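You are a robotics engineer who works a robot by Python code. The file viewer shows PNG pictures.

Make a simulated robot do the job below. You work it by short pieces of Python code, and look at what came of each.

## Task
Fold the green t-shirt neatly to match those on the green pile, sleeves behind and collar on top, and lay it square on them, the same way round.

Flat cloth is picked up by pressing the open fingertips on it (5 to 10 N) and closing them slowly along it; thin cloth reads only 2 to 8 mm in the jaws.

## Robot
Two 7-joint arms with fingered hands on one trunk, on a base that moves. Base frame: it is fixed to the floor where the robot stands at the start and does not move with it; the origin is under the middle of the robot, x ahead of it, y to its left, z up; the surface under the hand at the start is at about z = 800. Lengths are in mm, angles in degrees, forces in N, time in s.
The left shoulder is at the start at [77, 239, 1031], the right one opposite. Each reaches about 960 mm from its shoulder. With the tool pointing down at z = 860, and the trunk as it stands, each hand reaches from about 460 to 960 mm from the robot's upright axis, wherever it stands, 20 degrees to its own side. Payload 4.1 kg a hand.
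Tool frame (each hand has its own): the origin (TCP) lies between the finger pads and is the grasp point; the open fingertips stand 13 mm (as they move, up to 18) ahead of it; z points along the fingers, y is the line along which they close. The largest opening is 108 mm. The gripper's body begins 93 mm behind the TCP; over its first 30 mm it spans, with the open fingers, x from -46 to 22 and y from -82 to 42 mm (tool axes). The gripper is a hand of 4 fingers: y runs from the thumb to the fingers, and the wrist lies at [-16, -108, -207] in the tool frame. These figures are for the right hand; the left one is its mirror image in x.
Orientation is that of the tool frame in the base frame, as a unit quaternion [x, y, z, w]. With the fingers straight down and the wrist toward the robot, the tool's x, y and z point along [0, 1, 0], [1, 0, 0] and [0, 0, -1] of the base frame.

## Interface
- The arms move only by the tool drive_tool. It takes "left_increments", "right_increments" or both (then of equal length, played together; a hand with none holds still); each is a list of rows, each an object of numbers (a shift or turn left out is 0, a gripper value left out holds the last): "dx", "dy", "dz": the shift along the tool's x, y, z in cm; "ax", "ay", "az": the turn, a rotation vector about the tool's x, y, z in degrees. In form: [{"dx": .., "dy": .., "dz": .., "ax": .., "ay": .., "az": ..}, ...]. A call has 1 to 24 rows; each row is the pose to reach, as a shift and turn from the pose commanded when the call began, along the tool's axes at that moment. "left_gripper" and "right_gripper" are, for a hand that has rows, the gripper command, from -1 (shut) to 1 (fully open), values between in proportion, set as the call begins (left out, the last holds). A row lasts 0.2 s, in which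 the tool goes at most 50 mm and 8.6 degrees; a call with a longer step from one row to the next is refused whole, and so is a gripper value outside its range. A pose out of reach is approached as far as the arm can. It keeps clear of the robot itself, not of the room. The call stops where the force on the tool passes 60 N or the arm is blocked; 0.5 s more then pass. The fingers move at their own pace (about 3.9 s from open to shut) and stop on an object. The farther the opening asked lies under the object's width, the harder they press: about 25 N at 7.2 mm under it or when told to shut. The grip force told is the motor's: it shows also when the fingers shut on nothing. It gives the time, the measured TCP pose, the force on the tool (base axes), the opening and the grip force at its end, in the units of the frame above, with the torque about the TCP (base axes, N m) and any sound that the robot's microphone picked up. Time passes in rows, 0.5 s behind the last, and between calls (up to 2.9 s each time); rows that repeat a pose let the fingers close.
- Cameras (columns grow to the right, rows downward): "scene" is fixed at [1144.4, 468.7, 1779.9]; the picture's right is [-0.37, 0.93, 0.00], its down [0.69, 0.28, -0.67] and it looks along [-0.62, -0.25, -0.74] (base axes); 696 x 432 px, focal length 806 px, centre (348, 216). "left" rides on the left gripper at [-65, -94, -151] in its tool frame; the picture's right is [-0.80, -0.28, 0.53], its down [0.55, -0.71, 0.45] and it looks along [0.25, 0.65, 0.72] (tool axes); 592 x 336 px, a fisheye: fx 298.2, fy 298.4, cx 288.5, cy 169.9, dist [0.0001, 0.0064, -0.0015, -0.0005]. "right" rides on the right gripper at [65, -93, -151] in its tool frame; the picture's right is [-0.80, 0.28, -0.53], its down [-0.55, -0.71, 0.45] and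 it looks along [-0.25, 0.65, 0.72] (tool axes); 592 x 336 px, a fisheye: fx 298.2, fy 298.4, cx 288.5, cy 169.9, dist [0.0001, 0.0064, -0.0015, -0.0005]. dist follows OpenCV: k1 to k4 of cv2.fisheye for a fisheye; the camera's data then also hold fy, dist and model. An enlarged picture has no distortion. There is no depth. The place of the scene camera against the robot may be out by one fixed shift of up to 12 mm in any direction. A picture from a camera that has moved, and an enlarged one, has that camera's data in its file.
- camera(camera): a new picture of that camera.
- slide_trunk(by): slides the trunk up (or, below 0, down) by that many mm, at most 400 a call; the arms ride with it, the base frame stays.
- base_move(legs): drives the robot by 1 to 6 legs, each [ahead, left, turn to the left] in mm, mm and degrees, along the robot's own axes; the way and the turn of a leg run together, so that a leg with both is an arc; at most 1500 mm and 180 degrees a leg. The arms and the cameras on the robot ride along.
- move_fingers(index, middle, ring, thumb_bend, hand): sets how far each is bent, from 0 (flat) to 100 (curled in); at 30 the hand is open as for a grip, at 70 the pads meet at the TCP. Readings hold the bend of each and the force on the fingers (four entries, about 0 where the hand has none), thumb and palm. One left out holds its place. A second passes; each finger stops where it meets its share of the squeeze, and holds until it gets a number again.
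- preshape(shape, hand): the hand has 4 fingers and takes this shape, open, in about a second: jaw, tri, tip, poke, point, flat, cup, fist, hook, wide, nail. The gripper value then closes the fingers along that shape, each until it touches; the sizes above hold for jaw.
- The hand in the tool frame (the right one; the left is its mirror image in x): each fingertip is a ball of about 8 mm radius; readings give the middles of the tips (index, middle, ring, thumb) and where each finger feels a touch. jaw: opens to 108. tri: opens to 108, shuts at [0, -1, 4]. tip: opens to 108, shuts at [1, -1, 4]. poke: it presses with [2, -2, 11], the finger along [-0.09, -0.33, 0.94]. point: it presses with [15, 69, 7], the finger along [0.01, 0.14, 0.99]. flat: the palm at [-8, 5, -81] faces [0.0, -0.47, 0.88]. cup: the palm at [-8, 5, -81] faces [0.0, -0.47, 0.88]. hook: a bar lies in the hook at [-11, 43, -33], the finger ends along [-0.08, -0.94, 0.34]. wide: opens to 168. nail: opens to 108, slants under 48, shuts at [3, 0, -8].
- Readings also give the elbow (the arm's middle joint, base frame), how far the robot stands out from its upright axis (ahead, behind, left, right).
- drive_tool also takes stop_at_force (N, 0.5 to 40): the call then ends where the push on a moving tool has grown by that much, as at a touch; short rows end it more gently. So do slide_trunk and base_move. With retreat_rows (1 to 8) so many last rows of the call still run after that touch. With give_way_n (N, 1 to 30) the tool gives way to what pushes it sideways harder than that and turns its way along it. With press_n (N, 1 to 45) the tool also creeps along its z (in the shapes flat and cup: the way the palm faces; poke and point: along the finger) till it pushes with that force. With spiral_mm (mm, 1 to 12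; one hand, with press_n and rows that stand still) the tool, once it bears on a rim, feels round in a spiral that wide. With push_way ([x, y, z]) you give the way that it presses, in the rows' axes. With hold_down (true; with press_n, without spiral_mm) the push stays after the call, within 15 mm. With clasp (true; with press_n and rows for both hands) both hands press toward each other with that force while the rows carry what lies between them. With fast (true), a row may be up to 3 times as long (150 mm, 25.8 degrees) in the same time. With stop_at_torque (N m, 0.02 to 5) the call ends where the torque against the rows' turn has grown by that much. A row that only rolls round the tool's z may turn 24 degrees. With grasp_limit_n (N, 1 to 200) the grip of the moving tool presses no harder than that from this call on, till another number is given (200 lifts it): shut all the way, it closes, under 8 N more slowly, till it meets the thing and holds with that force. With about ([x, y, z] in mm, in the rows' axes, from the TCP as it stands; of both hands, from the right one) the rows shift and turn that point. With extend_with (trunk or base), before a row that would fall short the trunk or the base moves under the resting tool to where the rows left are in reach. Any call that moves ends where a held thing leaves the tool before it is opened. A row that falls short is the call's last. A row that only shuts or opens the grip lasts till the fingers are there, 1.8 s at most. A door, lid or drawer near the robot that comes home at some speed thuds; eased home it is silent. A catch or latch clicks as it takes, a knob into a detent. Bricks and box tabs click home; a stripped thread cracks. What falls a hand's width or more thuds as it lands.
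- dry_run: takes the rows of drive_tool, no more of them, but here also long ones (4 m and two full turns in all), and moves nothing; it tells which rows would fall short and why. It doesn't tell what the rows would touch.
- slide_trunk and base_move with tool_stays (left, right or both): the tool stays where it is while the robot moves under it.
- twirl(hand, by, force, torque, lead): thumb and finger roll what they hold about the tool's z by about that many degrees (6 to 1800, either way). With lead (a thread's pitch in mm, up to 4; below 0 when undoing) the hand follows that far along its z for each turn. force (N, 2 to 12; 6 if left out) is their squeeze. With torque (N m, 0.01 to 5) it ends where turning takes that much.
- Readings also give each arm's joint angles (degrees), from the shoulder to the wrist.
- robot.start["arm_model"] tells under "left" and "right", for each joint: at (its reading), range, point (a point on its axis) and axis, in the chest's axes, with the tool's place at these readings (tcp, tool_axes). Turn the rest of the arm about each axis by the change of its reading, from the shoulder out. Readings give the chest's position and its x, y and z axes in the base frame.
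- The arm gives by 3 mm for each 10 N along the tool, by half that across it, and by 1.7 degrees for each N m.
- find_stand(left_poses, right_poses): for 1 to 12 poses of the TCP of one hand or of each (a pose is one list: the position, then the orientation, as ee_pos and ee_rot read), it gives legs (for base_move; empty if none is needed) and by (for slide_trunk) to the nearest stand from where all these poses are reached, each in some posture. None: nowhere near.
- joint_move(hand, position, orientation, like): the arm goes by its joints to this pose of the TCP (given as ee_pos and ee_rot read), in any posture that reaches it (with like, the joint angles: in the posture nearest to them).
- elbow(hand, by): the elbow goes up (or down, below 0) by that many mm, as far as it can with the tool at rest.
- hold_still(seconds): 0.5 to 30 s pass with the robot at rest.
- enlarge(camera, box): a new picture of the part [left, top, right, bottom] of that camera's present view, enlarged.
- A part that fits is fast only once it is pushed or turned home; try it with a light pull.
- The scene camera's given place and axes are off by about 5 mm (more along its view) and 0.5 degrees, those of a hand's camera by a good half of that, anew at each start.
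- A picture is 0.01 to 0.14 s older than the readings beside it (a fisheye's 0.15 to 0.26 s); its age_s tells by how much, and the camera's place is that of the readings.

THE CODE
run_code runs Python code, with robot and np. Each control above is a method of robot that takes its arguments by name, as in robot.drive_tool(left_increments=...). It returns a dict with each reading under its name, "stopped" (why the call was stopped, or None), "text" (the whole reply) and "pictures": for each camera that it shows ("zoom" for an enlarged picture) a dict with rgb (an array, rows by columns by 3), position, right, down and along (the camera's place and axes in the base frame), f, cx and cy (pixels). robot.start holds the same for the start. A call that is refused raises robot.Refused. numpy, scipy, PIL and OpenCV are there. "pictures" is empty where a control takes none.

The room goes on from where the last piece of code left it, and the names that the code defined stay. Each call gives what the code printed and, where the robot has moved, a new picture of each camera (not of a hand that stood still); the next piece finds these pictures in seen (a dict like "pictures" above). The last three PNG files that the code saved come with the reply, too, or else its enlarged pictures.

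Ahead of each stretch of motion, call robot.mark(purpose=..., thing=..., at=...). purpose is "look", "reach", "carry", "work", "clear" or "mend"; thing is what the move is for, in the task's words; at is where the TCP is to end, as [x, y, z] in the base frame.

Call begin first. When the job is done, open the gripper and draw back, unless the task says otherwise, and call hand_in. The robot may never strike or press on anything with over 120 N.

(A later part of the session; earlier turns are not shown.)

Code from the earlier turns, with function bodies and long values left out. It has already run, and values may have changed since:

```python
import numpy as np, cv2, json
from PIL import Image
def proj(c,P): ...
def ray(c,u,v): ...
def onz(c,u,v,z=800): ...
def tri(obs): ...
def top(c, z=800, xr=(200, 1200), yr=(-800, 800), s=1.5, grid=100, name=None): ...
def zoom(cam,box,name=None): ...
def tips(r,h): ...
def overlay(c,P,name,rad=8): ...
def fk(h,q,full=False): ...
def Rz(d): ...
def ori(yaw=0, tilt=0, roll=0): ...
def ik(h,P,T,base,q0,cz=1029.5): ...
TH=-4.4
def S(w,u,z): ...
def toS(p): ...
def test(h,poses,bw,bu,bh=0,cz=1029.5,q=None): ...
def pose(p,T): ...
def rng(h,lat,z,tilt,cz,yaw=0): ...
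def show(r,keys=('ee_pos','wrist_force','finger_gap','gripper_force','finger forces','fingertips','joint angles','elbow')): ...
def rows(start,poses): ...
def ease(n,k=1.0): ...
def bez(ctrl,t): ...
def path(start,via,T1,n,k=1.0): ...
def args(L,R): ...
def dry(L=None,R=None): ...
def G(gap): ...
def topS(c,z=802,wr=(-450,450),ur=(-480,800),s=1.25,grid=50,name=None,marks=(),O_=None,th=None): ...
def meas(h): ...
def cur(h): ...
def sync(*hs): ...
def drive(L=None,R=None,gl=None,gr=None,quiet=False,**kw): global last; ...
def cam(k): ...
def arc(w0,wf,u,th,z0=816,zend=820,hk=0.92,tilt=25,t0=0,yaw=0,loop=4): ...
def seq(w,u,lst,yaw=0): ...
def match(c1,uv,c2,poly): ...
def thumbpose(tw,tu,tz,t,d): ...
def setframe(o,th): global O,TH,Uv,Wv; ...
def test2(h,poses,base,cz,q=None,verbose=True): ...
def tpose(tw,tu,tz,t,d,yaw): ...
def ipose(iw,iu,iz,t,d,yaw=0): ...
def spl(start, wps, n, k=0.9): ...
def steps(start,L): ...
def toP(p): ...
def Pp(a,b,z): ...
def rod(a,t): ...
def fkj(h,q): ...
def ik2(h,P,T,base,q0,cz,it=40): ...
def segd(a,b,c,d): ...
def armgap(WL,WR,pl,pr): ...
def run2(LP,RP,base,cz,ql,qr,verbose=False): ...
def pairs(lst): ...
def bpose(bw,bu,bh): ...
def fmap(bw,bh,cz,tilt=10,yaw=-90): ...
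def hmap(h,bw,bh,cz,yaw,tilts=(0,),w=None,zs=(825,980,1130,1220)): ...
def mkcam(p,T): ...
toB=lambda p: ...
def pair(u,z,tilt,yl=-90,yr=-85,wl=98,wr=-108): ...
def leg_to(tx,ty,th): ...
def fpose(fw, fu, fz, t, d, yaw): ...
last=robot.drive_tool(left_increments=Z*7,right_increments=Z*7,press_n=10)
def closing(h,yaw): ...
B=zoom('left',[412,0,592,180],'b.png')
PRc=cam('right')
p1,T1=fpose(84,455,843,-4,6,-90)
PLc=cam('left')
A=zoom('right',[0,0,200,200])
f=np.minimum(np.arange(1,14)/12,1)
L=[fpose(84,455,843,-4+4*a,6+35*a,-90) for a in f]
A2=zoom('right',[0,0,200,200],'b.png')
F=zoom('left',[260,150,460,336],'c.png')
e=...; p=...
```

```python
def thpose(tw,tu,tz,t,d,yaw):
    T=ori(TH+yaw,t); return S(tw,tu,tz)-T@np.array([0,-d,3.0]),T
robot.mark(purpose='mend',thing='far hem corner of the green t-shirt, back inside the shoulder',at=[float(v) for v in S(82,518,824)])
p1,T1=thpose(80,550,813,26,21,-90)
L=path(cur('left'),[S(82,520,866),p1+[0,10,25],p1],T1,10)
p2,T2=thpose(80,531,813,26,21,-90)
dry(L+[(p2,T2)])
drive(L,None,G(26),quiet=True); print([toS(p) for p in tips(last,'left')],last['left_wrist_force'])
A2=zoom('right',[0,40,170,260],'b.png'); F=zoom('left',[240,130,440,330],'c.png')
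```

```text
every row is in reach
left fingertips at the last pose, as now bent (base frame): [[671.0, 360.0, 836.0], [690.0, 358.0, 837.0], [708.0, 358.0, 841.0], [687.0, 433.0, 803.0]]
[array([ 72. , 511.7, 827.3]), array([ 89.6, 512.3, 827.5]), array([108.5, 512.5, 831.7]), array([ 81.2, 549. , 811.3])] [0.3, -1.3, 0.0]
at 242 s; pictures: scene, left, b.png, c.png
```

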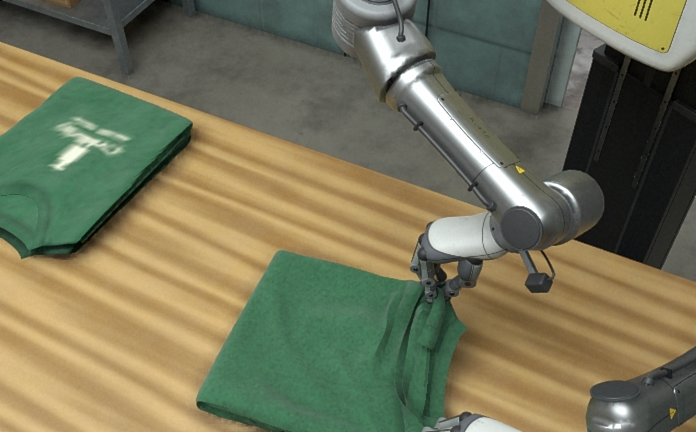

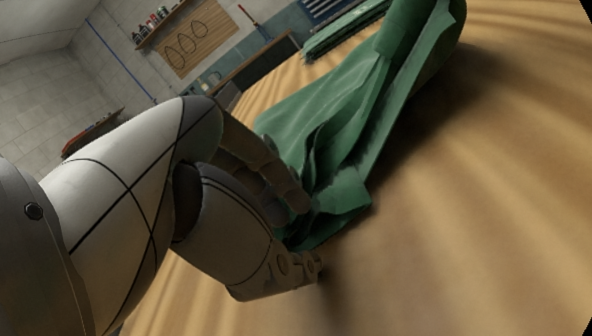

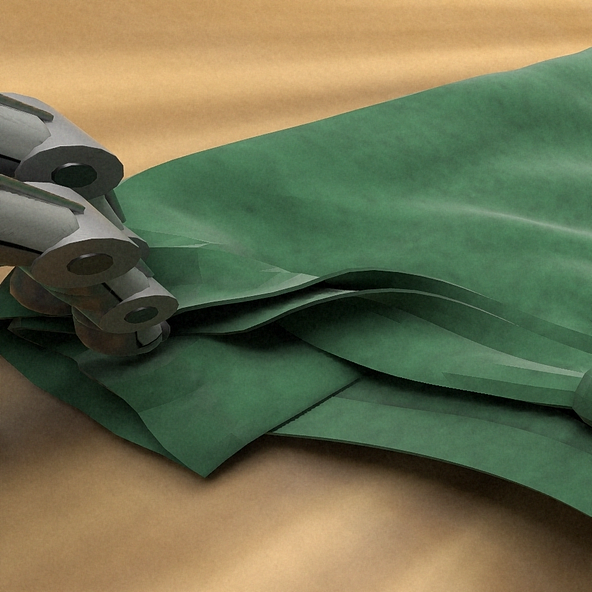

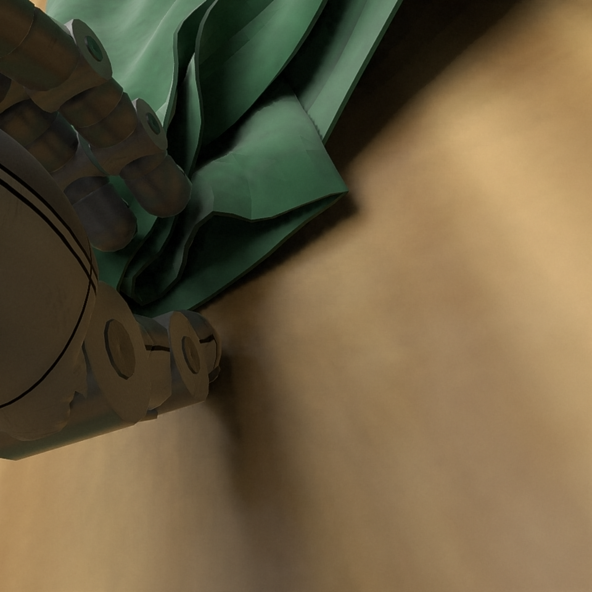

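```python
import inspect
print(last['text'])
c=cam('scene'); 
```

```text
t: 240.7
left_ee_pos: [681.9, 416.7, 822.5]
left_ee_rot: [0.975, -0.019, -0.008, 0.222]
left_wrist_force: [0.3, -1.3, 0.0]
left_moment: [0.23, -0.03, 0.03]
left_finger_gap: 25.8
left_gripper_force: 0.0
left_shape: jaw
left_bend: [61.0, 61.0, 61.0, 60.0]
left_finger forces: [0.0, 0.1, 0.0, 0.0, 0.3, 0.0]
left_fingertips: [[-8.2, 20.1, 4.4], [9.4, 19.7, 3.8], [28.3, 21.4, -0.2], [1.1, -20.4, 2.6]]
left_touch: [-, -, -, [-3.8, -24.8, 13.0]]
left_joint angles: [15.8, 28.1, 0.2, 89.8, 81.7, -70.1, -59.9]
left_elbow: [393.0, 752.0, 957.0]
right_ee_pos: [490.2, 335.1, 889.2]
right_ee_rot: [0.997, 0.05, -0.001, 0.052]
right_wrist_force: [1.9, 0.7, -0.5]
right_moment: [-0.19, 0.35, -0.28]
right_finger_gap: 0.0
right_gripper_force: 25.3
right_shape: jaw
right_bend: [69.0, 71.0, 72.0, 70.0]
right_finger forces: [0.0, 0.0, 0.0, 0.0, 0.0, 0.1]
right_fingertips: [[10.5, 4.2, 5.0], [-10.7, 3.9, 4.3], [-28.9, -0.1, 0.9], [1.0, -7.5, 2.3]]
right_joint angles: [83.2, 0.6, -89.2, 75.0, -121.6, 109.6, -35.3]
right_elbow: [334.0, 178.0, 1208.0]
left joints allow a turn about the tool's z of: [150.0, -70.0]
trunk travel left (down, up): [-778.0, 162.0]
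robot x, y, heading: [5.6, 501.2, -30.5]
stands out: [680.0, 290.0, 500.0, 320.0]
chest position: [10.2, 500.9, 1271.3]
chest axes: [[0.8638, -0.5038, -0.0039], [0.5038, 0.8638, -0.0021], [0.0044, -0.0002, 1.0]]
at 245 s; pictures: none, as the robot has not moved
```

```python
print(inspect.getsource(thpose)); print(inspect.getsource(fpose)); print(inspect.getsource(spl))
c=cam('scene'); cl=cam('left'); cr=cam('right')
im=np.vstack([cl['rgb'],cr['rgb']]); Image.fromarray(cv2.resize(im,None,fx=1.6,fy=1.6,interpolation=cv2.INTER_CUBIC)).save('a.png')
Image.fromarray(cv2.resize(c['rgb'],None,fx=1.6,fy=1.6,interpolation=cv2.INTER_CUBIC)).save('b.png')
print(proj(c,S(0,480,830)))
u,v=proj(c,S(0,480,830)); z=zoom('scene',[int(u-100),int(v-70),int(u+100),int(v+60)],'c.png')
```

```text
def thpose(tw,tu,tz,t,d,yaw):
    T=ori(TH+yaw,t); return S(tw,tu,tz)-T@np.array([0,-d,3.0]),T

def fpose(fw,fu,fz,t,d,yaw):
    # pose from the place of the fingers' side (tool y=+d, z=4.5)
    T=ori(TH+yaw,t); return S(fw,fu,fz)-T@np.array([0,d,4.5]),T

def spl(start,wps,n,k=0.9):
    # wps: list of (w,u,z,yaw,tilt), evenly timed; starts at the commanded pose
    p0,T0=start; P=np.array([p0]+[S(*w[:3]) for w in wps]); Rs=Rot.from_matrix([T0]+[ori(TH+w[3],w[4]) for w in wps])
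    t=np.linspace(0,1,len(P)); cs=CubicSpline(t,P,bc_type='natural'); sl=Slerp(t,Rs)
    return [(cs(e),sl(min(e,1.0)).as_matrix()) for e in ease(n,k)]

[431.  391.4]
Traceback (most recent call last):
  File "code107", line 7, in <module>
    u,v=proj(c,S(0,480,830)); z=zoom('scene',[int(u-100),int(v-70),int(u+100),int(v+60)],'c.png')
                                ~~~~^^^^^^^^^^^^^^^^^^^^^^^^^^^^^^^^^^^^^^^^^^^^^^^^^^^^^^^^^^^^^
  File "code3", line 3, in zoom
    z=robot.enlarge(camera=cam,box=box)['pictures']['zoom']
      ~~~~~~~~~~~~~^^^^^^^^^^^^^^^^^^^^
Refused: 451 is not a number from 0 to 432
at 245 s; pictures: a.png, b.png
```

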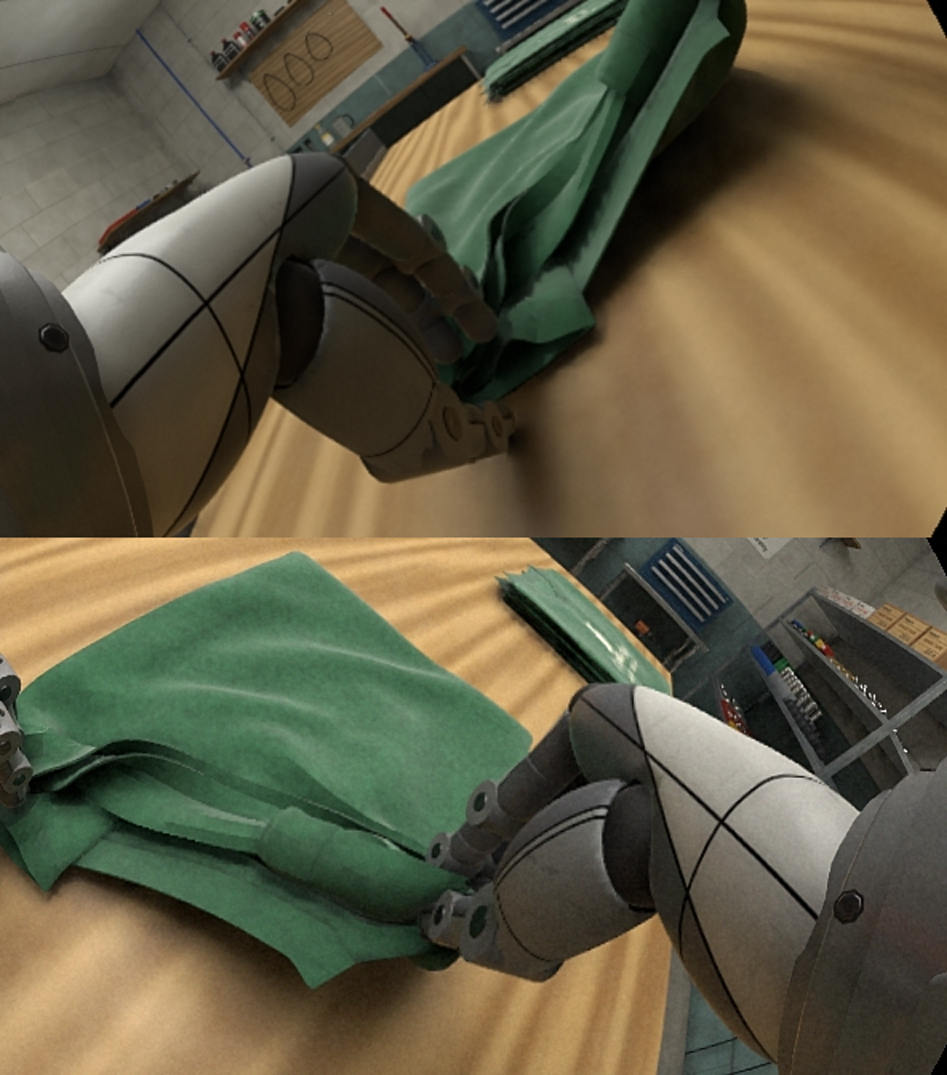

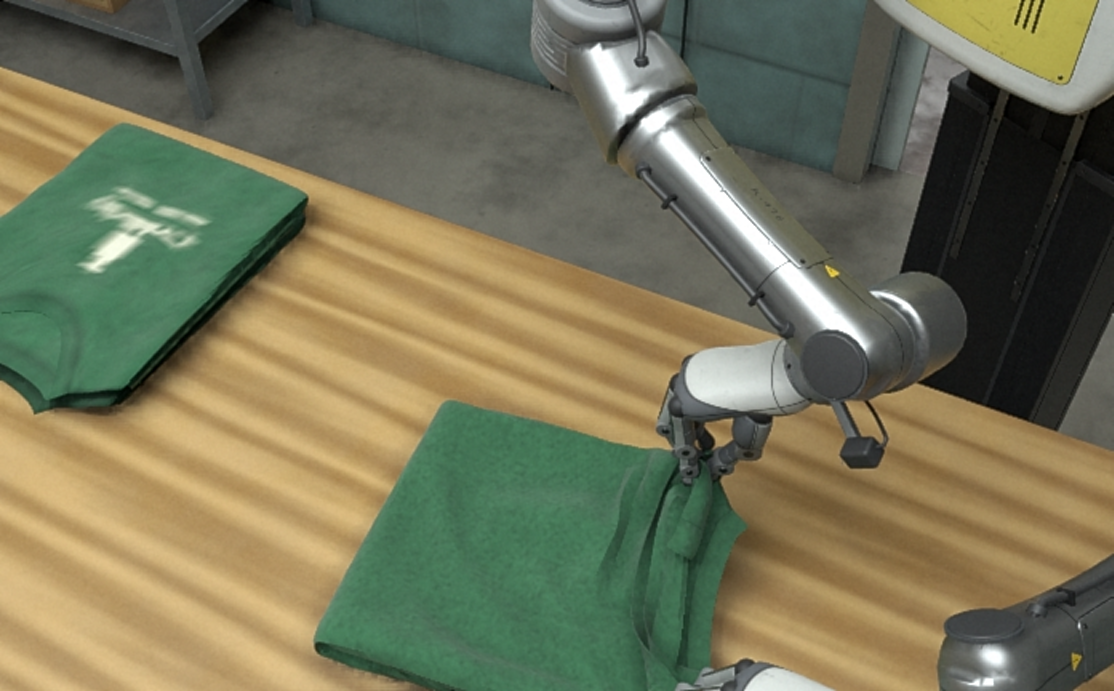

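```python
z1=zoom('right',[0,60,170,260],'a.png'); z2=zoom('left',[230,100,410,280],'b.png'); z3=zoom('scene',[380,250,530,432],'c.png')
print(np.round([toS(p) for p in tips(last,'left')])); print(np.round([toS(p) for p in tips(last,'right')]))
print(toS(cl['position']),toS(cr['position']))
```

```text
[[ 72. 512. 827.]
 [ 90. 512. 828.]
 [109. 512. 832.]
 [ 81. 549. 811.]]
[[ -97.  440.  885.]
 [-118.  437.  885.]
 [-137.  439.  889.]
 [-108.  450.  886.]]
[ 15.9 682.  917.9] [ -58.8  559.4 1029.2]
at 245 s; pictures: a.png, b.png, c.png
```

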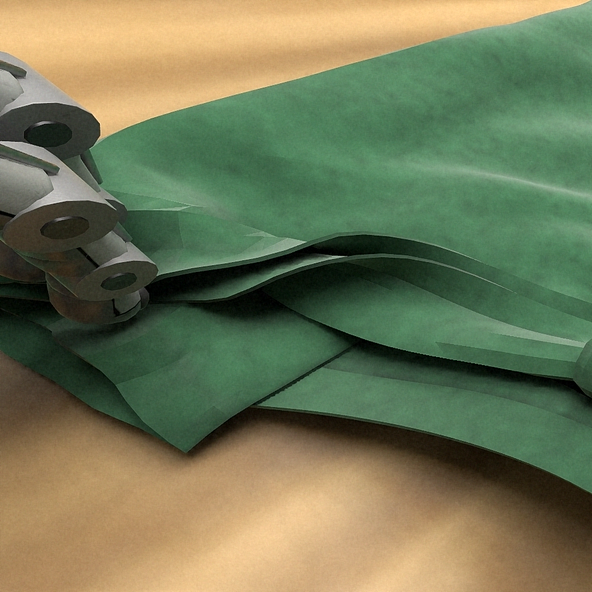

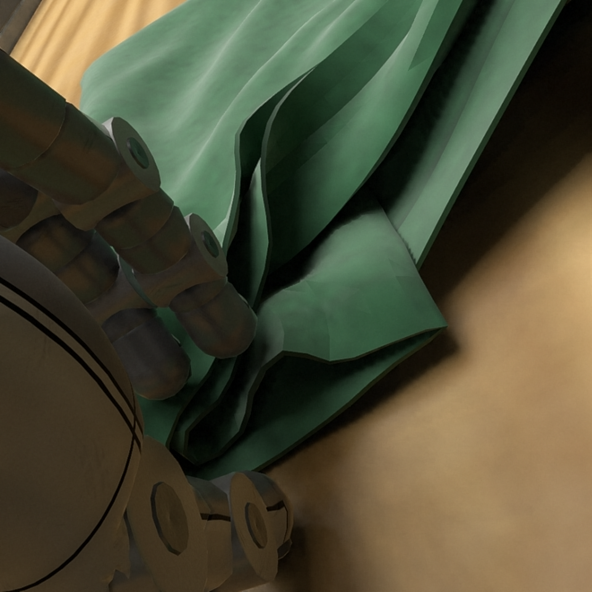

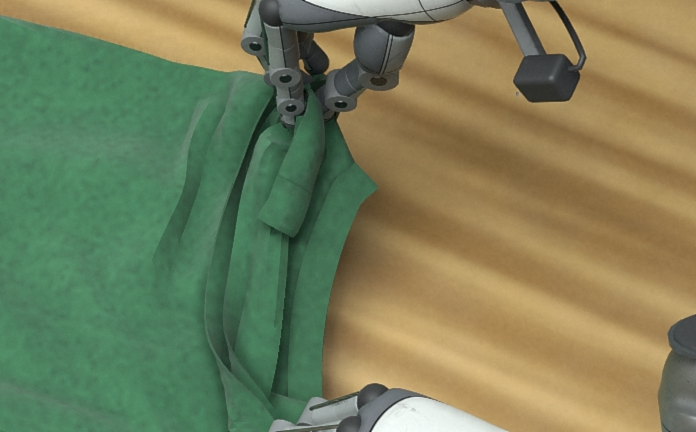

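```python
robot.mark(purpose='reach',thing='far corner of the hem of the green t-shirt',at=[float(x) for x in p2])
L=path(cur('left'),[p2],T2,4)
drive(L=L)
print(np.round([toS(p) for p in tips(last,'left')]))
z1=zoom('right',[0,60,170,260],'a.png'); z2=zoom('left',[230,100,410,280],'b.png')
```

```text
t 246.0 stopped None base [5.6, 501.2, -30.5] chest z 1271.3
left S [ 80.5 513.1 822.3] z-axis [-0.026, -0.431, -0.902] yaw -92.4
    {'ee_pos': [681.5, 398.1, 822.3], 'wrist_force': [0.7, 1.1, -1.5], 'finger_gap': 25.8, 'gripper_force': 0.1, 'finger forces': [0.0, 0.1, 0.0, 0.1, 0.9, 0.1], 'fingertips': [[-8.2, 20.1, 4.4], [9.4, 19.7, 3.8], [28.3, 21.4, -0.2], [1.1, -20.4, 2.6]], 'joint angles': [17.1, 27.0, -1.2, 89.3, 80.1, -69.2, -58.9], 'elbow': [396.0, 741.0, 956.0]}
right S [-108.3  442.8  889.2] z-axis [0.003, -0.104, -0.995] yaw -84.3
    {'ee_pos': [490.1, 335.1, 889.2], 'wrist_force': [1.8, 0.7, -0.5], 'finger_gap': 0.0, 'gripper_force': 24.8, 'finger forces': [0.0, 0.1, 0.0, 0.0, 0.1, 0.1], 'fingertips': [[10.5, 4.2, 5.0], [-10.7, 3.9, 4.3], [-28.9, -0.1, 0.9], [1.0, -7.5, 2.3]], 'joint angles': [83.2, 0.6, -89.2, 74.9, -121.6, 109.6, -35.3], 'elbow': [334.0, 179.0, 1208.0]}
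[[ 72. 493. 827.]
 [ 90. 494. 827.]
 [109. 494. 831.]
 [ 82. 530. 811.]]
at 246 s; pictures: scene, left, a.png, b.png
```

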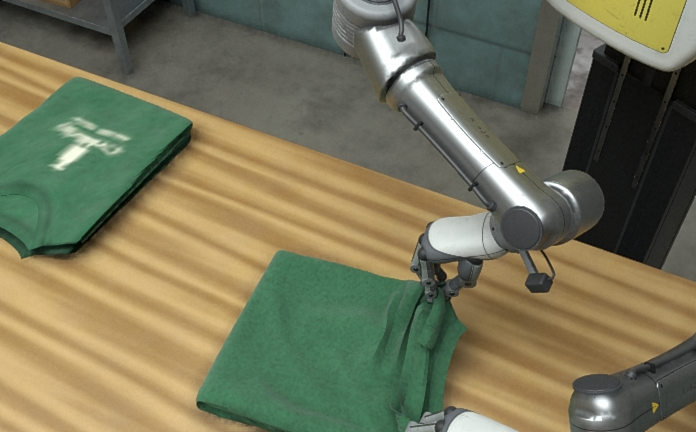

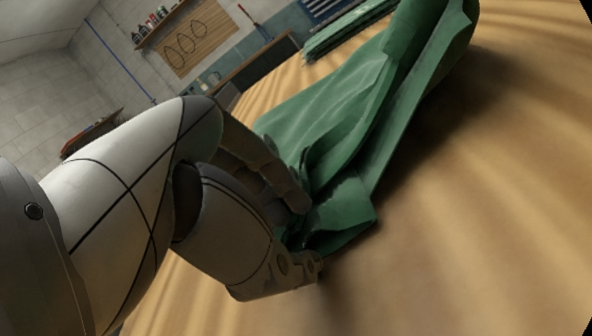

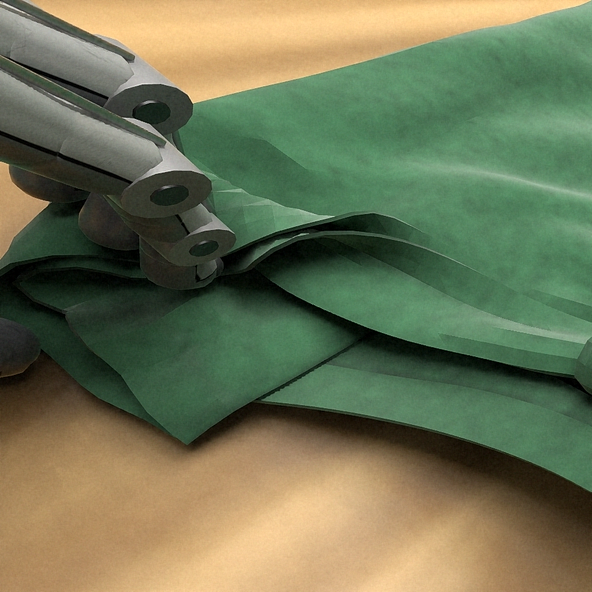

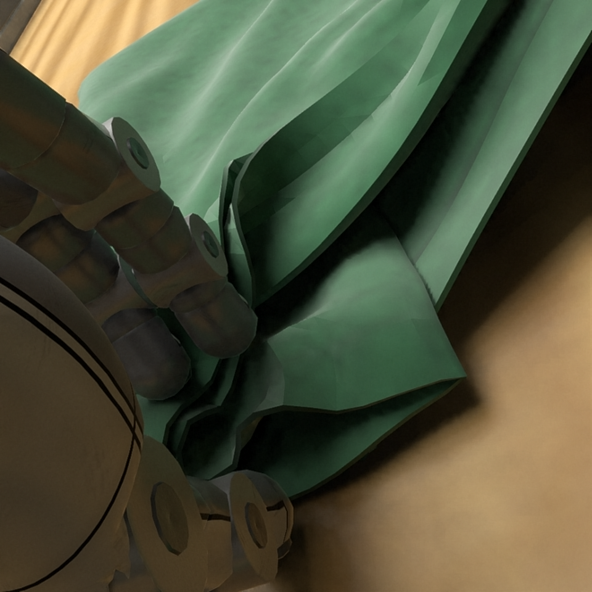

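```python
p,e=tri([(z1,190,443),(z2,466,378)]); print(toS(p),e)
p,e=tri([(z1,258,402),(z2,438,308)]); print(toS(p),e)
z3=zoom('right',[0,120,90,230],'a.png'); z4=zoom('left',[260,190,390,280],'b.png')
for q in tips(last,'left'): print(np.round(proj(z3,q)),np.round(proj(z4,q)))
z5=zoom('scene',[390,340,480,432],'c.png')
```

```text
[ 33.2 525.1 804.9] [array([6.3, 9.1]), array([-17.5,   0.4])]
[ 31.1 508.2 809.8] [array([5.9, 8.7]), array([-16.1,   0.7])]
[241. 181.] [154. 130.]
[147. 119.] [ 65. 188.]
[36. 33.] [-41. 230.]
[-70. 313.] [180. 385.]
at 246 s; pictures: a.png, b.png, c.png
```

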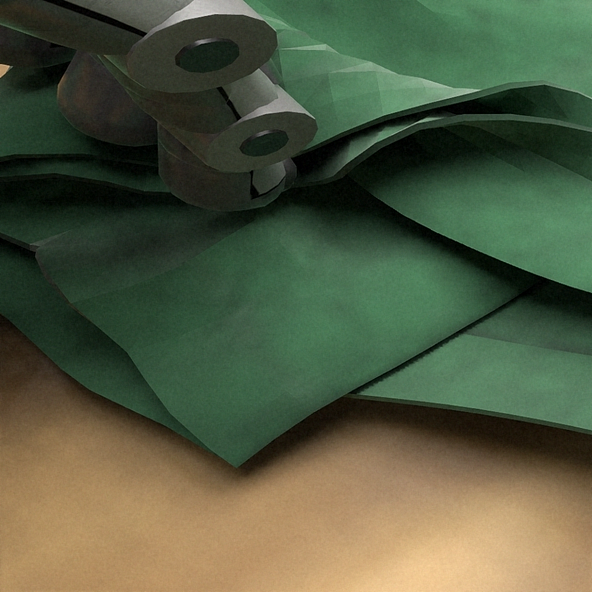

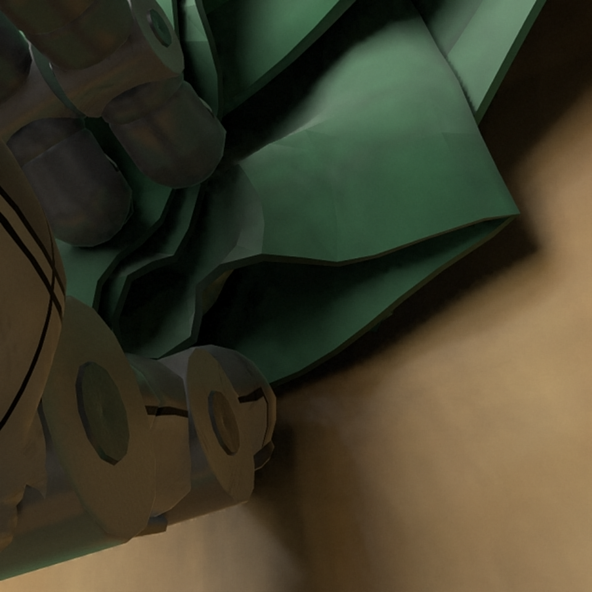

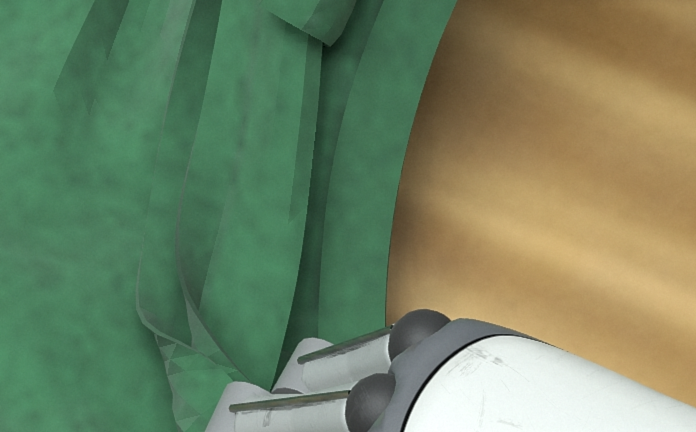

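```python
robot.mark(purpose='work',thing='far corner of the hem of the green t-shirt',at=[float(x) for x in S(80,485,838)])
p0,T0=cur('left')
L=path(cur('left'),[p0+(S(0,-3,0)-S(0,0,0))+[0,0,-2]],T0,6)
drive(L=L,gl=-1,quiet=True); print(last['left_finger_gap'],last['left_gripper_force'],last['left_finger forces'],last['left_wrist_force'])
if last['left_gripper_force']<15:
    drive(L=[cur('left')]*2,gl=-1,quiet=True); print(last['left_finger_gap'],last['left_gripper_force'])
L=path(cur('left'),[S(80,508,838),S(80,485,838)],T0,5)
drive(L=L)
z1=zoom('right',[0,60,170,260],'a.png'); z2=zoom('left',[230,100,410,280],'b.png')
```

```text
0.0 25.1 [0.0, 0.1, 0.0, 0.1, 0.0, 0.0] [0.7, 0.2, 0.0]
t 250.8 stopped None base [5.6, 501.2, -30.5] chest z 1271.2
left S [ 80.1 484.5 835.5] z-axis [-0.026, -0.431, -0.902] yaw -92.4
    {'ee_pos': [680.0, 369.5, 835.5], 'wrist_force': [0.1, 1.7, -0.7], 'finger_gap': 0.0, 'gripper_force': 24.7, 'finger forces': [0.0, 0.0, 0.0, 0.1, 0.1, 0.0], 'fingertips': [[-10.5, 4.2, 4.5], [10.3, -5.3, 0.8], [27.3, 1.2, -0.3], [-2.5, -0.1, 2.3]], 'joint angles': [19.1, 25.7, -3.0, 90.2, 77.7, -68.3, -55.5], 'elbow': [402.0, 725.0, 957.0]}
right S [-108.2  442.8  889.2] z-axis [0.003, -0.104, -0.995] yaw -84.3
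    {'ee_pos': [490.2, 335.1, 889.2], 'wrist_force': [1.7, 0.9, -0.6], 'finger_gap': 0.0, 'gripper_force': 25.3, 'finger forces': [0.0, 0.0, 0.0, 0.1, 0.0, 0.1], 'fingertips': [[10.5, 4.2, 5.0], [-10.7, 3.9, 4.3], [-28.9, -0.1, 0.9], [1.0, -7.5, 2.3]], 'joint angles': [83.2, 0.6, -89.2, 74.9, -121.6, 109.6, -35.3], 'elbow': [334.0, 179.0, 1208.0]}
at 251 s; pictures: scene, left, a.png, b.png
```

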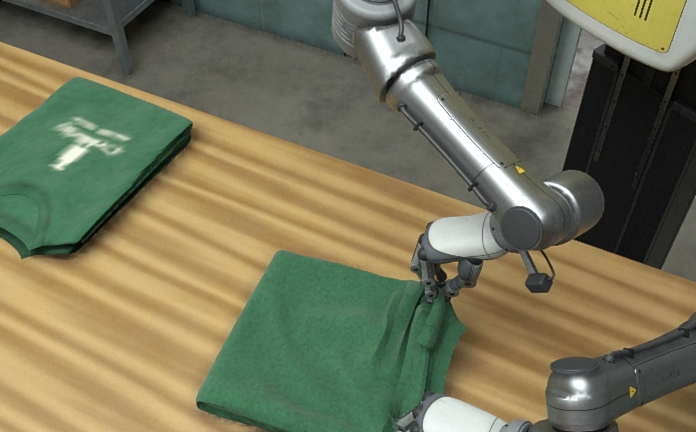

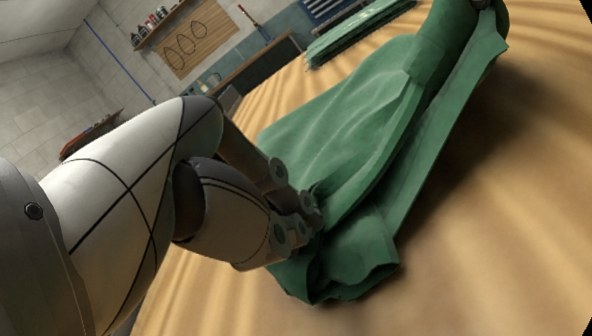

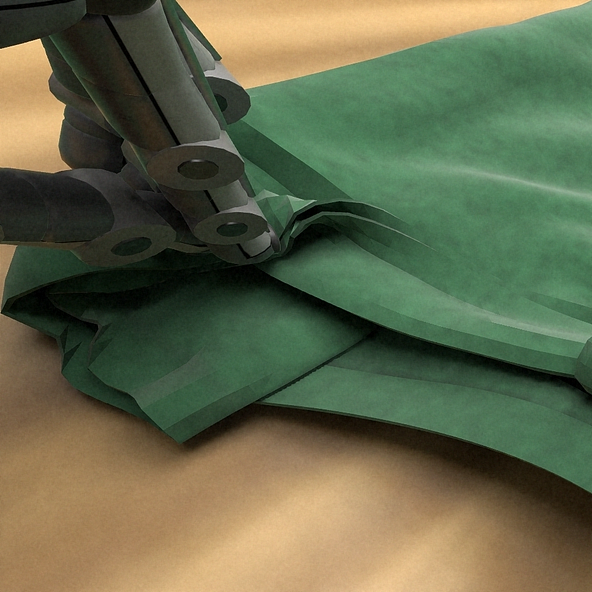

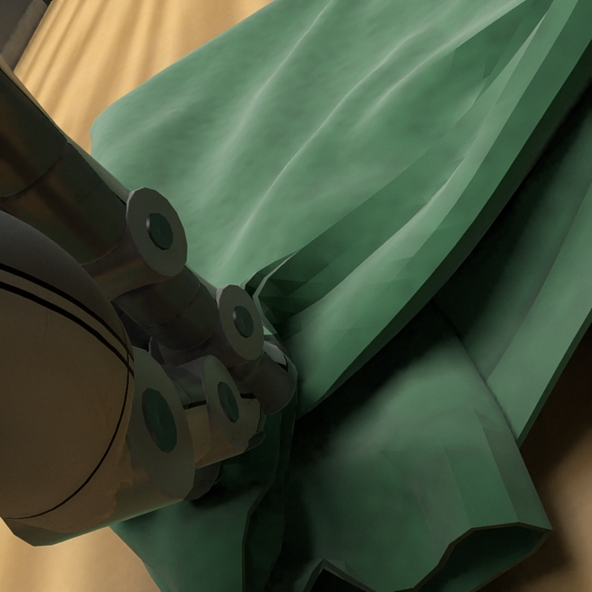

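```python
p3,T3=thpose(80,556,813,26,38,-90); print(toS(p3))
robot.mark(purpose='mend',thing='far shoulder of the green t-shirt',at=[float(x) for x in p3])
L=path(cur('left'),[S(80,484,872),S(80,540,878),p3],T3,9)
print(steps(cur('left'),L)); print([np.round(toS(p)).tolist() for p,T in L])
drive(L=L,gl=G(60))
print(np.round([toS(p) for p in tips(last,'left')]))
z1=zoom('right',[0,60,170,260],'a.png'); z2=zoom('left',[230,100,430,300],'b.png')
```

```text
[ 80.  523.2 832.4]
(np.float64(14.2), np.float64(0.0))
[[80.0, 485.0, 841.0], [80.0, 486.0, 848.0], [80.0, 492.0, 857.0], [80.0, 504.0, 864.0], [80.0, 518.0, 863.0], [80.0, 526.0, 853.0], [80.0, 526.0, 842.0], [80.0, 524.0, 835.0], [80.0, 523.0, 832.0]]
t 253.2 stopped None base [5.6, 501.2, -30.5] chest z 1271.3
left S [ 79.9 522.4 829.8] z-axis [-0.024, -0.432, -0.901] yaw -92.3
    {'ee_pos': [681.3, 407.4, 829.8], 'wrist_force': [0.7, -0.8, 0.3], 'finger_gap': 57.8, 'gripper_force': 0.0, 'finger forces': [0.0, 0.1, 0.1, 0.1, 0.4, 0.0], 'fingertips': [[-8.6, 38.3, 4.0], [9.5, 37.4, 3.9], [28.7, 38.2, -0.3], [3.9, -38.1, 3.0]], 'joint angles': [16.5, 28.1, -0.7, 90.7, 81.1, -69.6, -58.2], 'elbow': [396.0, 750.0, 958.0]}
right S [-108.3  442.8  889.3] z-axis [0.003, -0.104, -0.995] yaw -84.3
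    {'ee_pos': [490.1, 335.1, 889.3], 'wrist_force': [1.6, 0.7, -0.6], 'finger_gap': 0.0, 'gripper_force': 25.0, 'finger forces': [0.1, 0.1, 0.0, 0.0, 0.0, 0.1], 'fingertips': [[10.5, 4.2, 5.0], [-10.7, 3.9, 4.3], [-28.9, -0.1, 0.9], [1.0, -7.5, 2.3]], 'joint angles': [83.2, 0.6, -89.2, 75.0, -121.6, 109.6, -35.3], 'elbow': [334.0, 178.0, 1208.0]}
[[ 71. 486. 843.]
 [ 89. 487. 842.]
 [109. 488. 846.]
 [ 84. 555. 811.]]
at 253 s; pictures: scene, left, a.png, b.png
```

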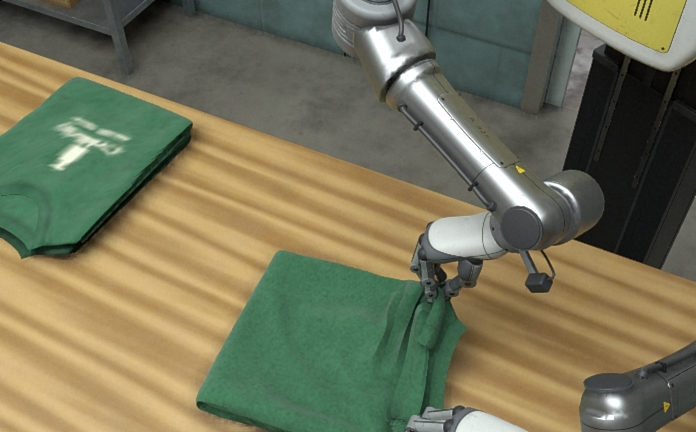

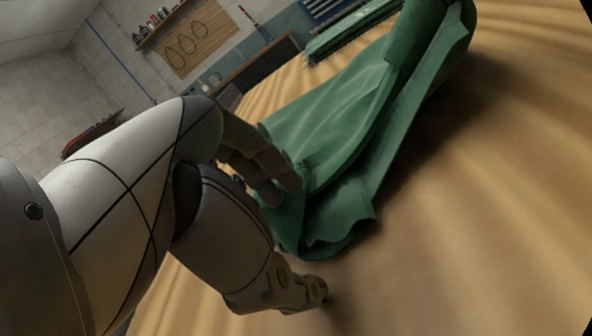

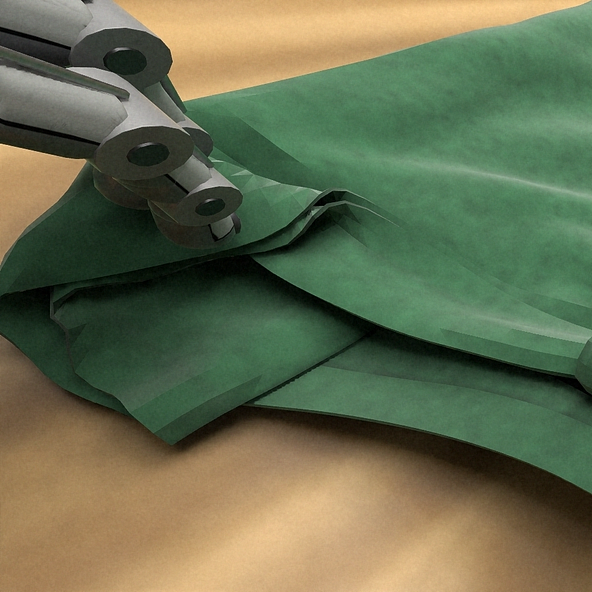

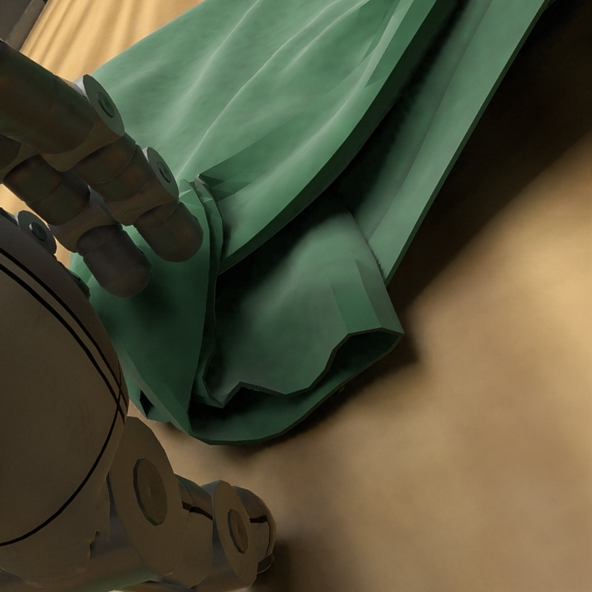

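```python
for a,b in [((172,444),(403,335)),((245,404),(386,285)),((250,257),(218,274)),((0,300),(190,430))]:
    p,e=tri([(z1,*a),(z2,*b)]); print(toS(p),e)
low=[(0,332),(40,365),(80,398),(130,420),(172,444)]
for uv in [(215,442),(262,440),(300,415),(350,378)]:
    print(uv,match(z2,uv,z1,low))
z4=zoom('left',[250,190,340,280],'a.png'); z5=zoom('left',[330,0,530,230],'b.png'); z6=zoom('right',[0,120,300,310],'c.png')
```

```text
[ 34.4 527.9 807.1] [array([7. , 9.9]), array([-15.2,   0.3])]
[ 32.6 510.5 808.7] [array([ 6.7, 10. ]), array([-15. ,   0.4])]
[ 72.6 476.1 817. ] [array([5.3, 6.5]), array([-8.2,  0.1])]
[ 92.8 521.5 809.2] [array([11.7, 10.4]), array([-13.2,  -0.1])]
(215, 442) (array([ 84.9, 526.8, 804.2]), np.float64(0.2))
(262, 440) (array([ 75.1, 527.3, 798. ]), np.float64(0.3))
(300, 415) (array([ 63.2, 527.6, 799.2]), np.float64(0.0))
(350, 378) (array([ 48.1, 526.2, 800.2]), np.float64(0.1))
at 253 s; pictures: a.png, b.png, c.png
```

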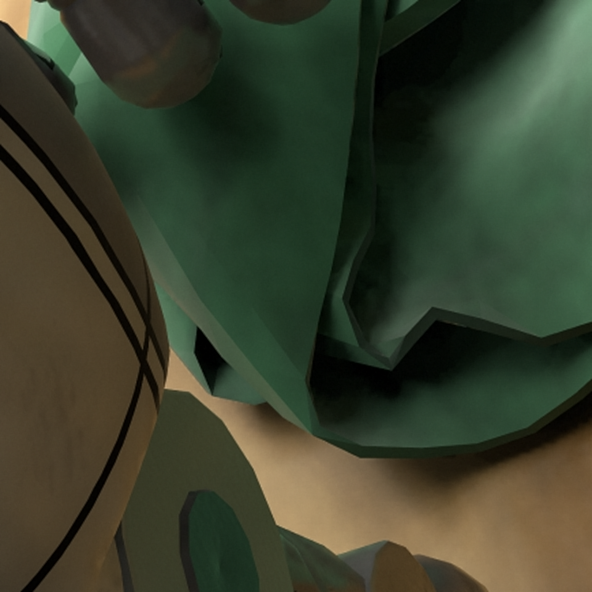

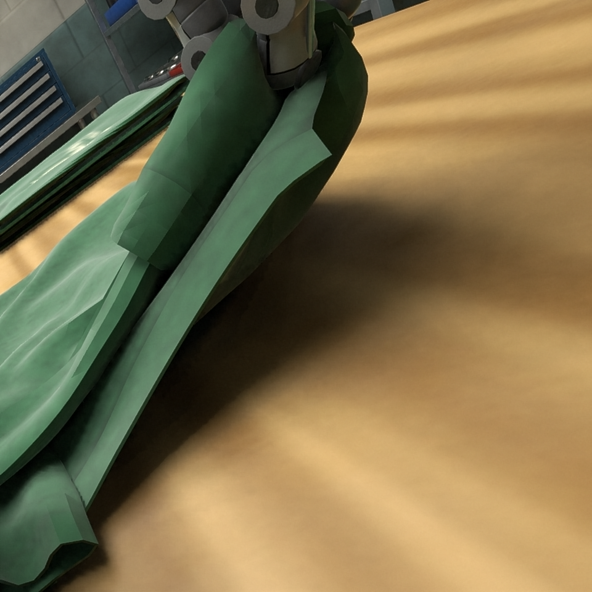

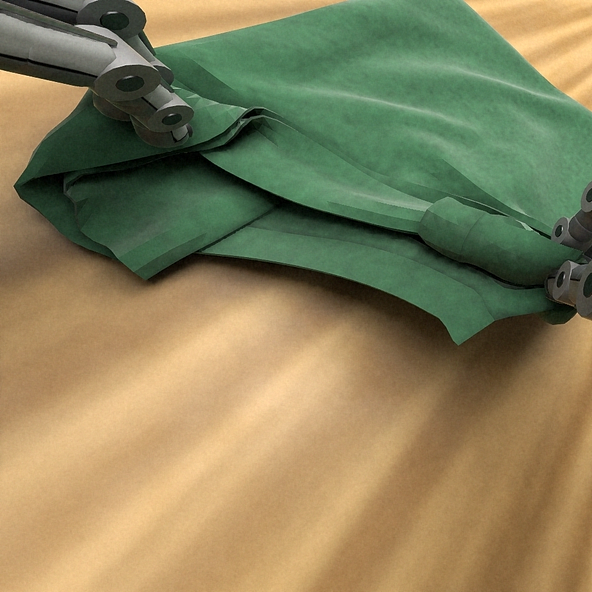

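```python
pR,TR=cur('right'); print(toS(pR))
pr2=S(-106,432,936)
p4,T4=thpose(58,556,812.5,26,44,-90)
R=path(cur('right'),[pr2],TR,7); L=path(cur('left'),[p4],T4,7)
dry(L,R)
robot.mark(purpose='work',thing='collar edge of the green t-shirt',at=[float(x) for x in pr2])
drive(L=L,R=R,gl=G(72))
print(np.round([toS(p) for p in tips(last,'left')]))
z1=zoom('right',[0,60,260,320],'a.png'); z2=zoom('left',[230,40,490,300],'b.png')
```

```text
[-108.  443.  890.]
every row is in reach
left fingertips at the last pose, as now bent (base frame): [[650.0, 367.0, 846.0], [668.0, 367.0, 845.0], [686.0, 367.0, 849.0], [665.0, 435.0, 813.0]]
right fingertips at the last pose, as now bent (base frame): [[504.0, 321.0, 931.0], [483.0, 319.0, 932.0], [464.0, 321.0, 934.0], [492.0, 332.0, 931.0]]
t 255.1 stopped None base [5.6, 501.2, -30.5] chest z 1271.9
left S [ 58.4 517.5 832.9] z-axis [-0.022, -0.434, -0.901] yaw -92.3
    {'ee_pos': [659.6, 403.3, 832.9], 'wrist_force': [1.0, -2.0, 2.0], 'finger_gap': 76.4, 'gripper_force': 0.0, 'finger forces': [0.1, 0.1, 0.0, 0.0, 2.5, 0.0], 'fingertips': [[-7.6, 44.3, 4.3], [10.2, 43.0, 4.7], [27.8, 44.1, -0.2], [5.0, -45.1, 3.3]], 'joint angles': [13.8, 27.4, -1.3, 95.6, 79.3, -68.8, -55.8], 'elbow': [380.0, 756.0, 950.0]}
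right S [-105.7  431.7  935.4] z-axis [0.005, -0.104, -0.995] yaw -84.3
    {'ee_pos': [492.3, 323.9, 935.4], 'wrist_force': [0.9, -0.8, -1.7], 'finger_gap': 0.0, 'gripper_force': 25.4, 'finger forces': [0.0, 0.1, 0.1, 0.0, 0.0, 0.1], 'fingertips': [[10.5, 4.2, 5.0], [-10.7, 3.9, 4.3], [-28.9, -0.1, 0.9], [1.0, -7.5, 2.3]], 'joint angles': [94.8, 3.2, -96.3, 78.0, -107.6, 103.0, -32.2], 'elbow': [343.0, 180.0, 1284.0]}
[[ 51. 476. 848.]
 [ 69. 477. 847.]
 [ 86. 478. 852.]
 [ 63. 557. 810.]]
at 256 s; pictures: scene, right, left, a.png, b.png
```

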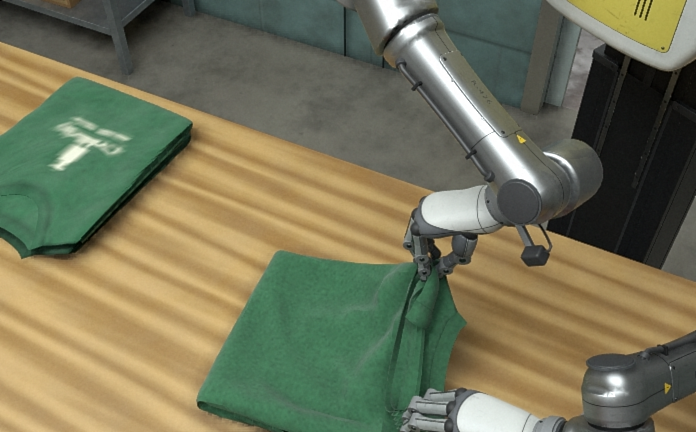

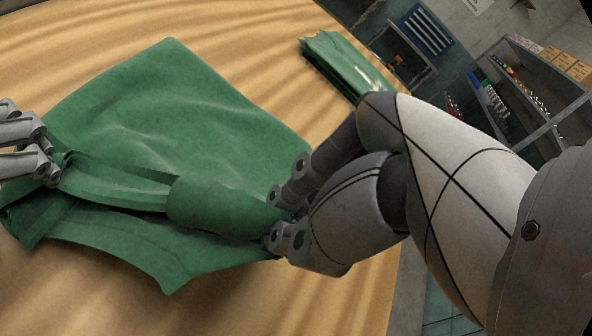

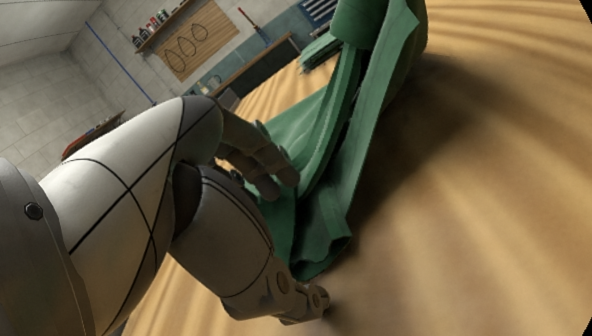

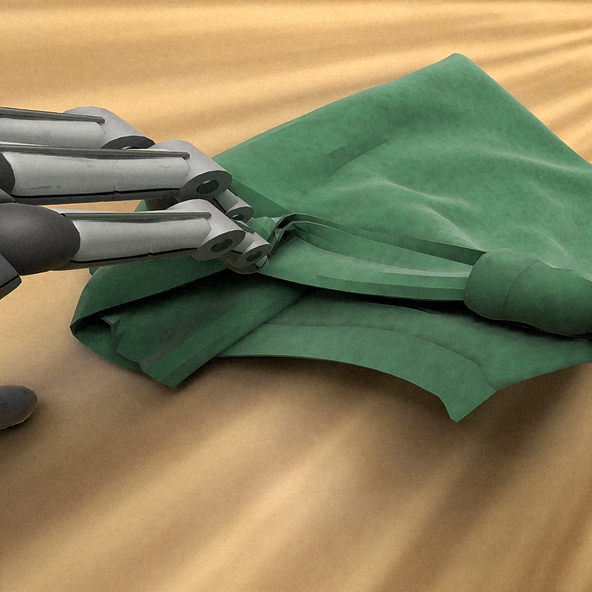

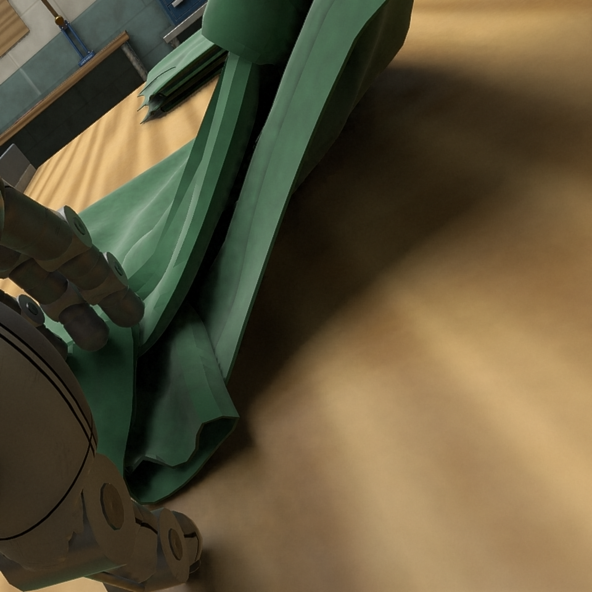

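```python
z3=zoom('right',[0,170,110,280],'a.png'); z4=zoom('left',[270,190,380,300],'b.png')
for a,b in [((175,388),(238,418)),((217,356),(226,382)),((72,328),(125,480))]:
    p,e=tri([(z1,*a),(z2,*b)]); print(toS(p),e)
print('shadow tip on table',toS(onz(z2,252,447,800)))
neck=[(217,356),(260,356),(320,360),(370,368),(415,386),(443,402),(455,422)]
for uv in [(235,355),(250,310),(265,265),(290,200),(320,120),(355,40)]:
    print(uv,match(z2,uv,z1,neck))
```

```text
[ 30.8 526.3 810.7] [array([4.9, 3.6]), array([-7.3,  1.7])]
[ 30.4 509.1 813.4] [array([5.4, 4.3]), array([-8.1,  2. ])]
[ 77.2 526.9 812.2] [array([7. , 3.3]), array([-6.8,  1.7])]
shadow tip on table [ 30.  530.7 800. ]
(235, 355) (array([ 20.5, 499. , 813.5]), np.float64(0.3))
(250, 310) (array([  6.5, 494.3, 823.8]), np.float64(0.2))
(265, 265) (array([ -7.1, 490.3, 834. ]), np.float64(0.1))
(290, 200) (array([-26.8, 485.9, 848. ]), np.float64(0.2))
(320, 120) (array([-47.8, 486.7, 866.2]), np.float64(0.3))
(355, 40) (array([-66.5, 490.4, 882. ]), np.float64(1.2))
at 256 s; pictures: a.png, b.png
```

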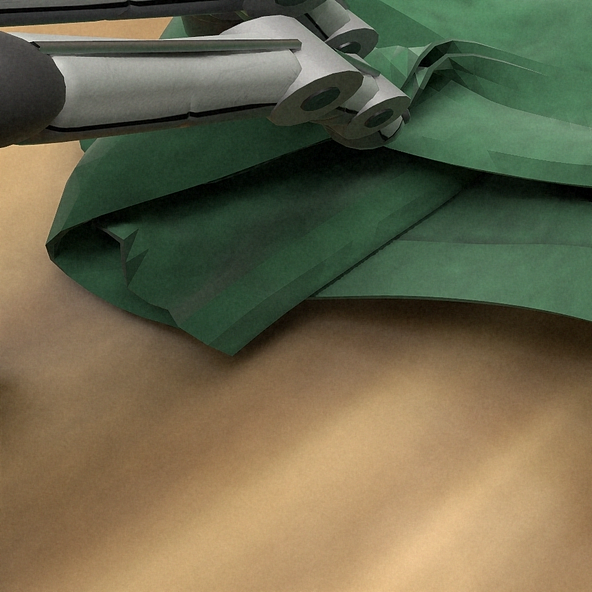

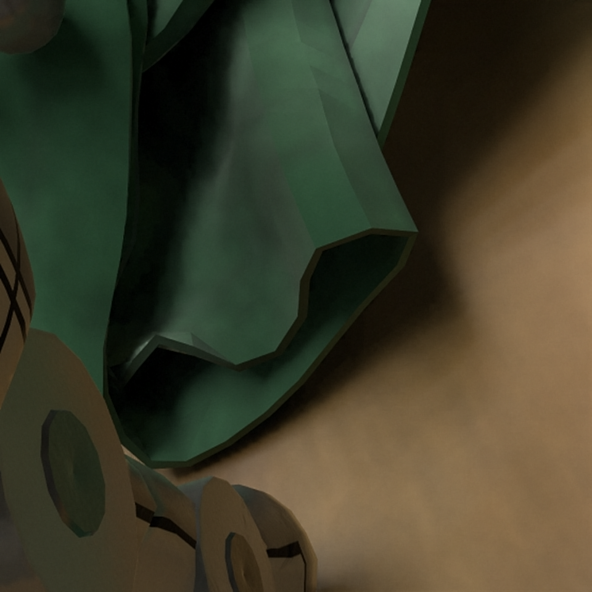

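```python
pr3=S(-104,450,872)
p5=S(72,470,862); T5=ori(TH-90,4)
R=path(cur('right'),[pr3],TR,9); L=path(cur('left'),[S(62,520,868),p5],T5,9)
print(steps(cur('left'),L)); dry(L,R)
robot.mark(purpose='mend',thing='far shoulder and hem of the green t-shirt',at=[float(x) for x in p5])
drive(L=L,R=R,gl=G(56))
print(np.round([toS(p) for p in tips(last,'left')]))
z1=zoom('right',[0,60,200,260],'a.png'); z2=zoom('left',[230,120,446,336],'b.png'); z3=zoom('scene',[370,330,490,432],'c.png')
```

```text
(np.float64(11.6), np.float64(3.8))
every row is in reach
left fingertips at the last pose, as now bent (base frame): [[662.0, 310.0, 859.0], [680.0, 311.0, 859.0], [698.0, 309.0, 863.0], [679.0, 398.0, 854.0]]
right fingertips at the last pose, as now bent (base frame): [[506.0, 338.0, 867.0], [485.0, 336.0, 868.0], [467.0, 339.0, 870.0], [495.0, 349.0, 867.0]]
t 258.7 stopped None base [5.6, 501.2, -30.5] chest z 1270.4
left S [ 72.5 469.5 859.3] z-axis [-0.005, -0.068, -0.998] yaw -92.4
    {'ee_pos': [671.8, 354.8, 859.3], 'wrist_force': [0.8, 0.5, 0.5], 'finger_gap': 54.7, 'gripper_force': 0.0, 'finger forces': [0.0, 0.0, 0.0, 0.0, 0.0, 0.0], 'fingertips': [[-8.5, 34.4, 4.0], [9.8, 35.5, 3.7], [27.8, 36.2, 0.6], [2.9, -35.6, 3.1]], 'joint angles': [26.9, 28.4, -15.5, 96.2, 59.7, -78.0, -33.6], 'elbow': [444.0, 704.0, 984.0]}
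right S [-104.4  449.2  871.2] z-axis [0.003, -0.104, -0.995] yaw -84.3
    {'ee_pos': [494.3, 341.3, 871.2], 'wrist_force': [0.9, -0.2, 0.7], 'finger_gap': 0.0, 'gripper_force': 24.9, 'finger forces': [0.1, 0.1, 0.1, 0.0, 0.0, 0.0], 'fingertips': [[10.5, 4.2, 5.0], [-10.7, 3.9, 4.3], [-28.9, -0.1, 0.9], [1.0, -7.5, 2.3]], 'joint angles': [86.7, -2.1, -96.0, 70.9, -115.5, 103.2, -33.4], 'elbow': [340.0, 200.0, 1222.0]}
[[ 64. 435. 858.]
 [ 82. 434. 858.]
 [100. 433. 861.]
 [ 75. 505. 854.]]
at 260 s; pictures: scene, right, left, a.png, b.png, c.png
```

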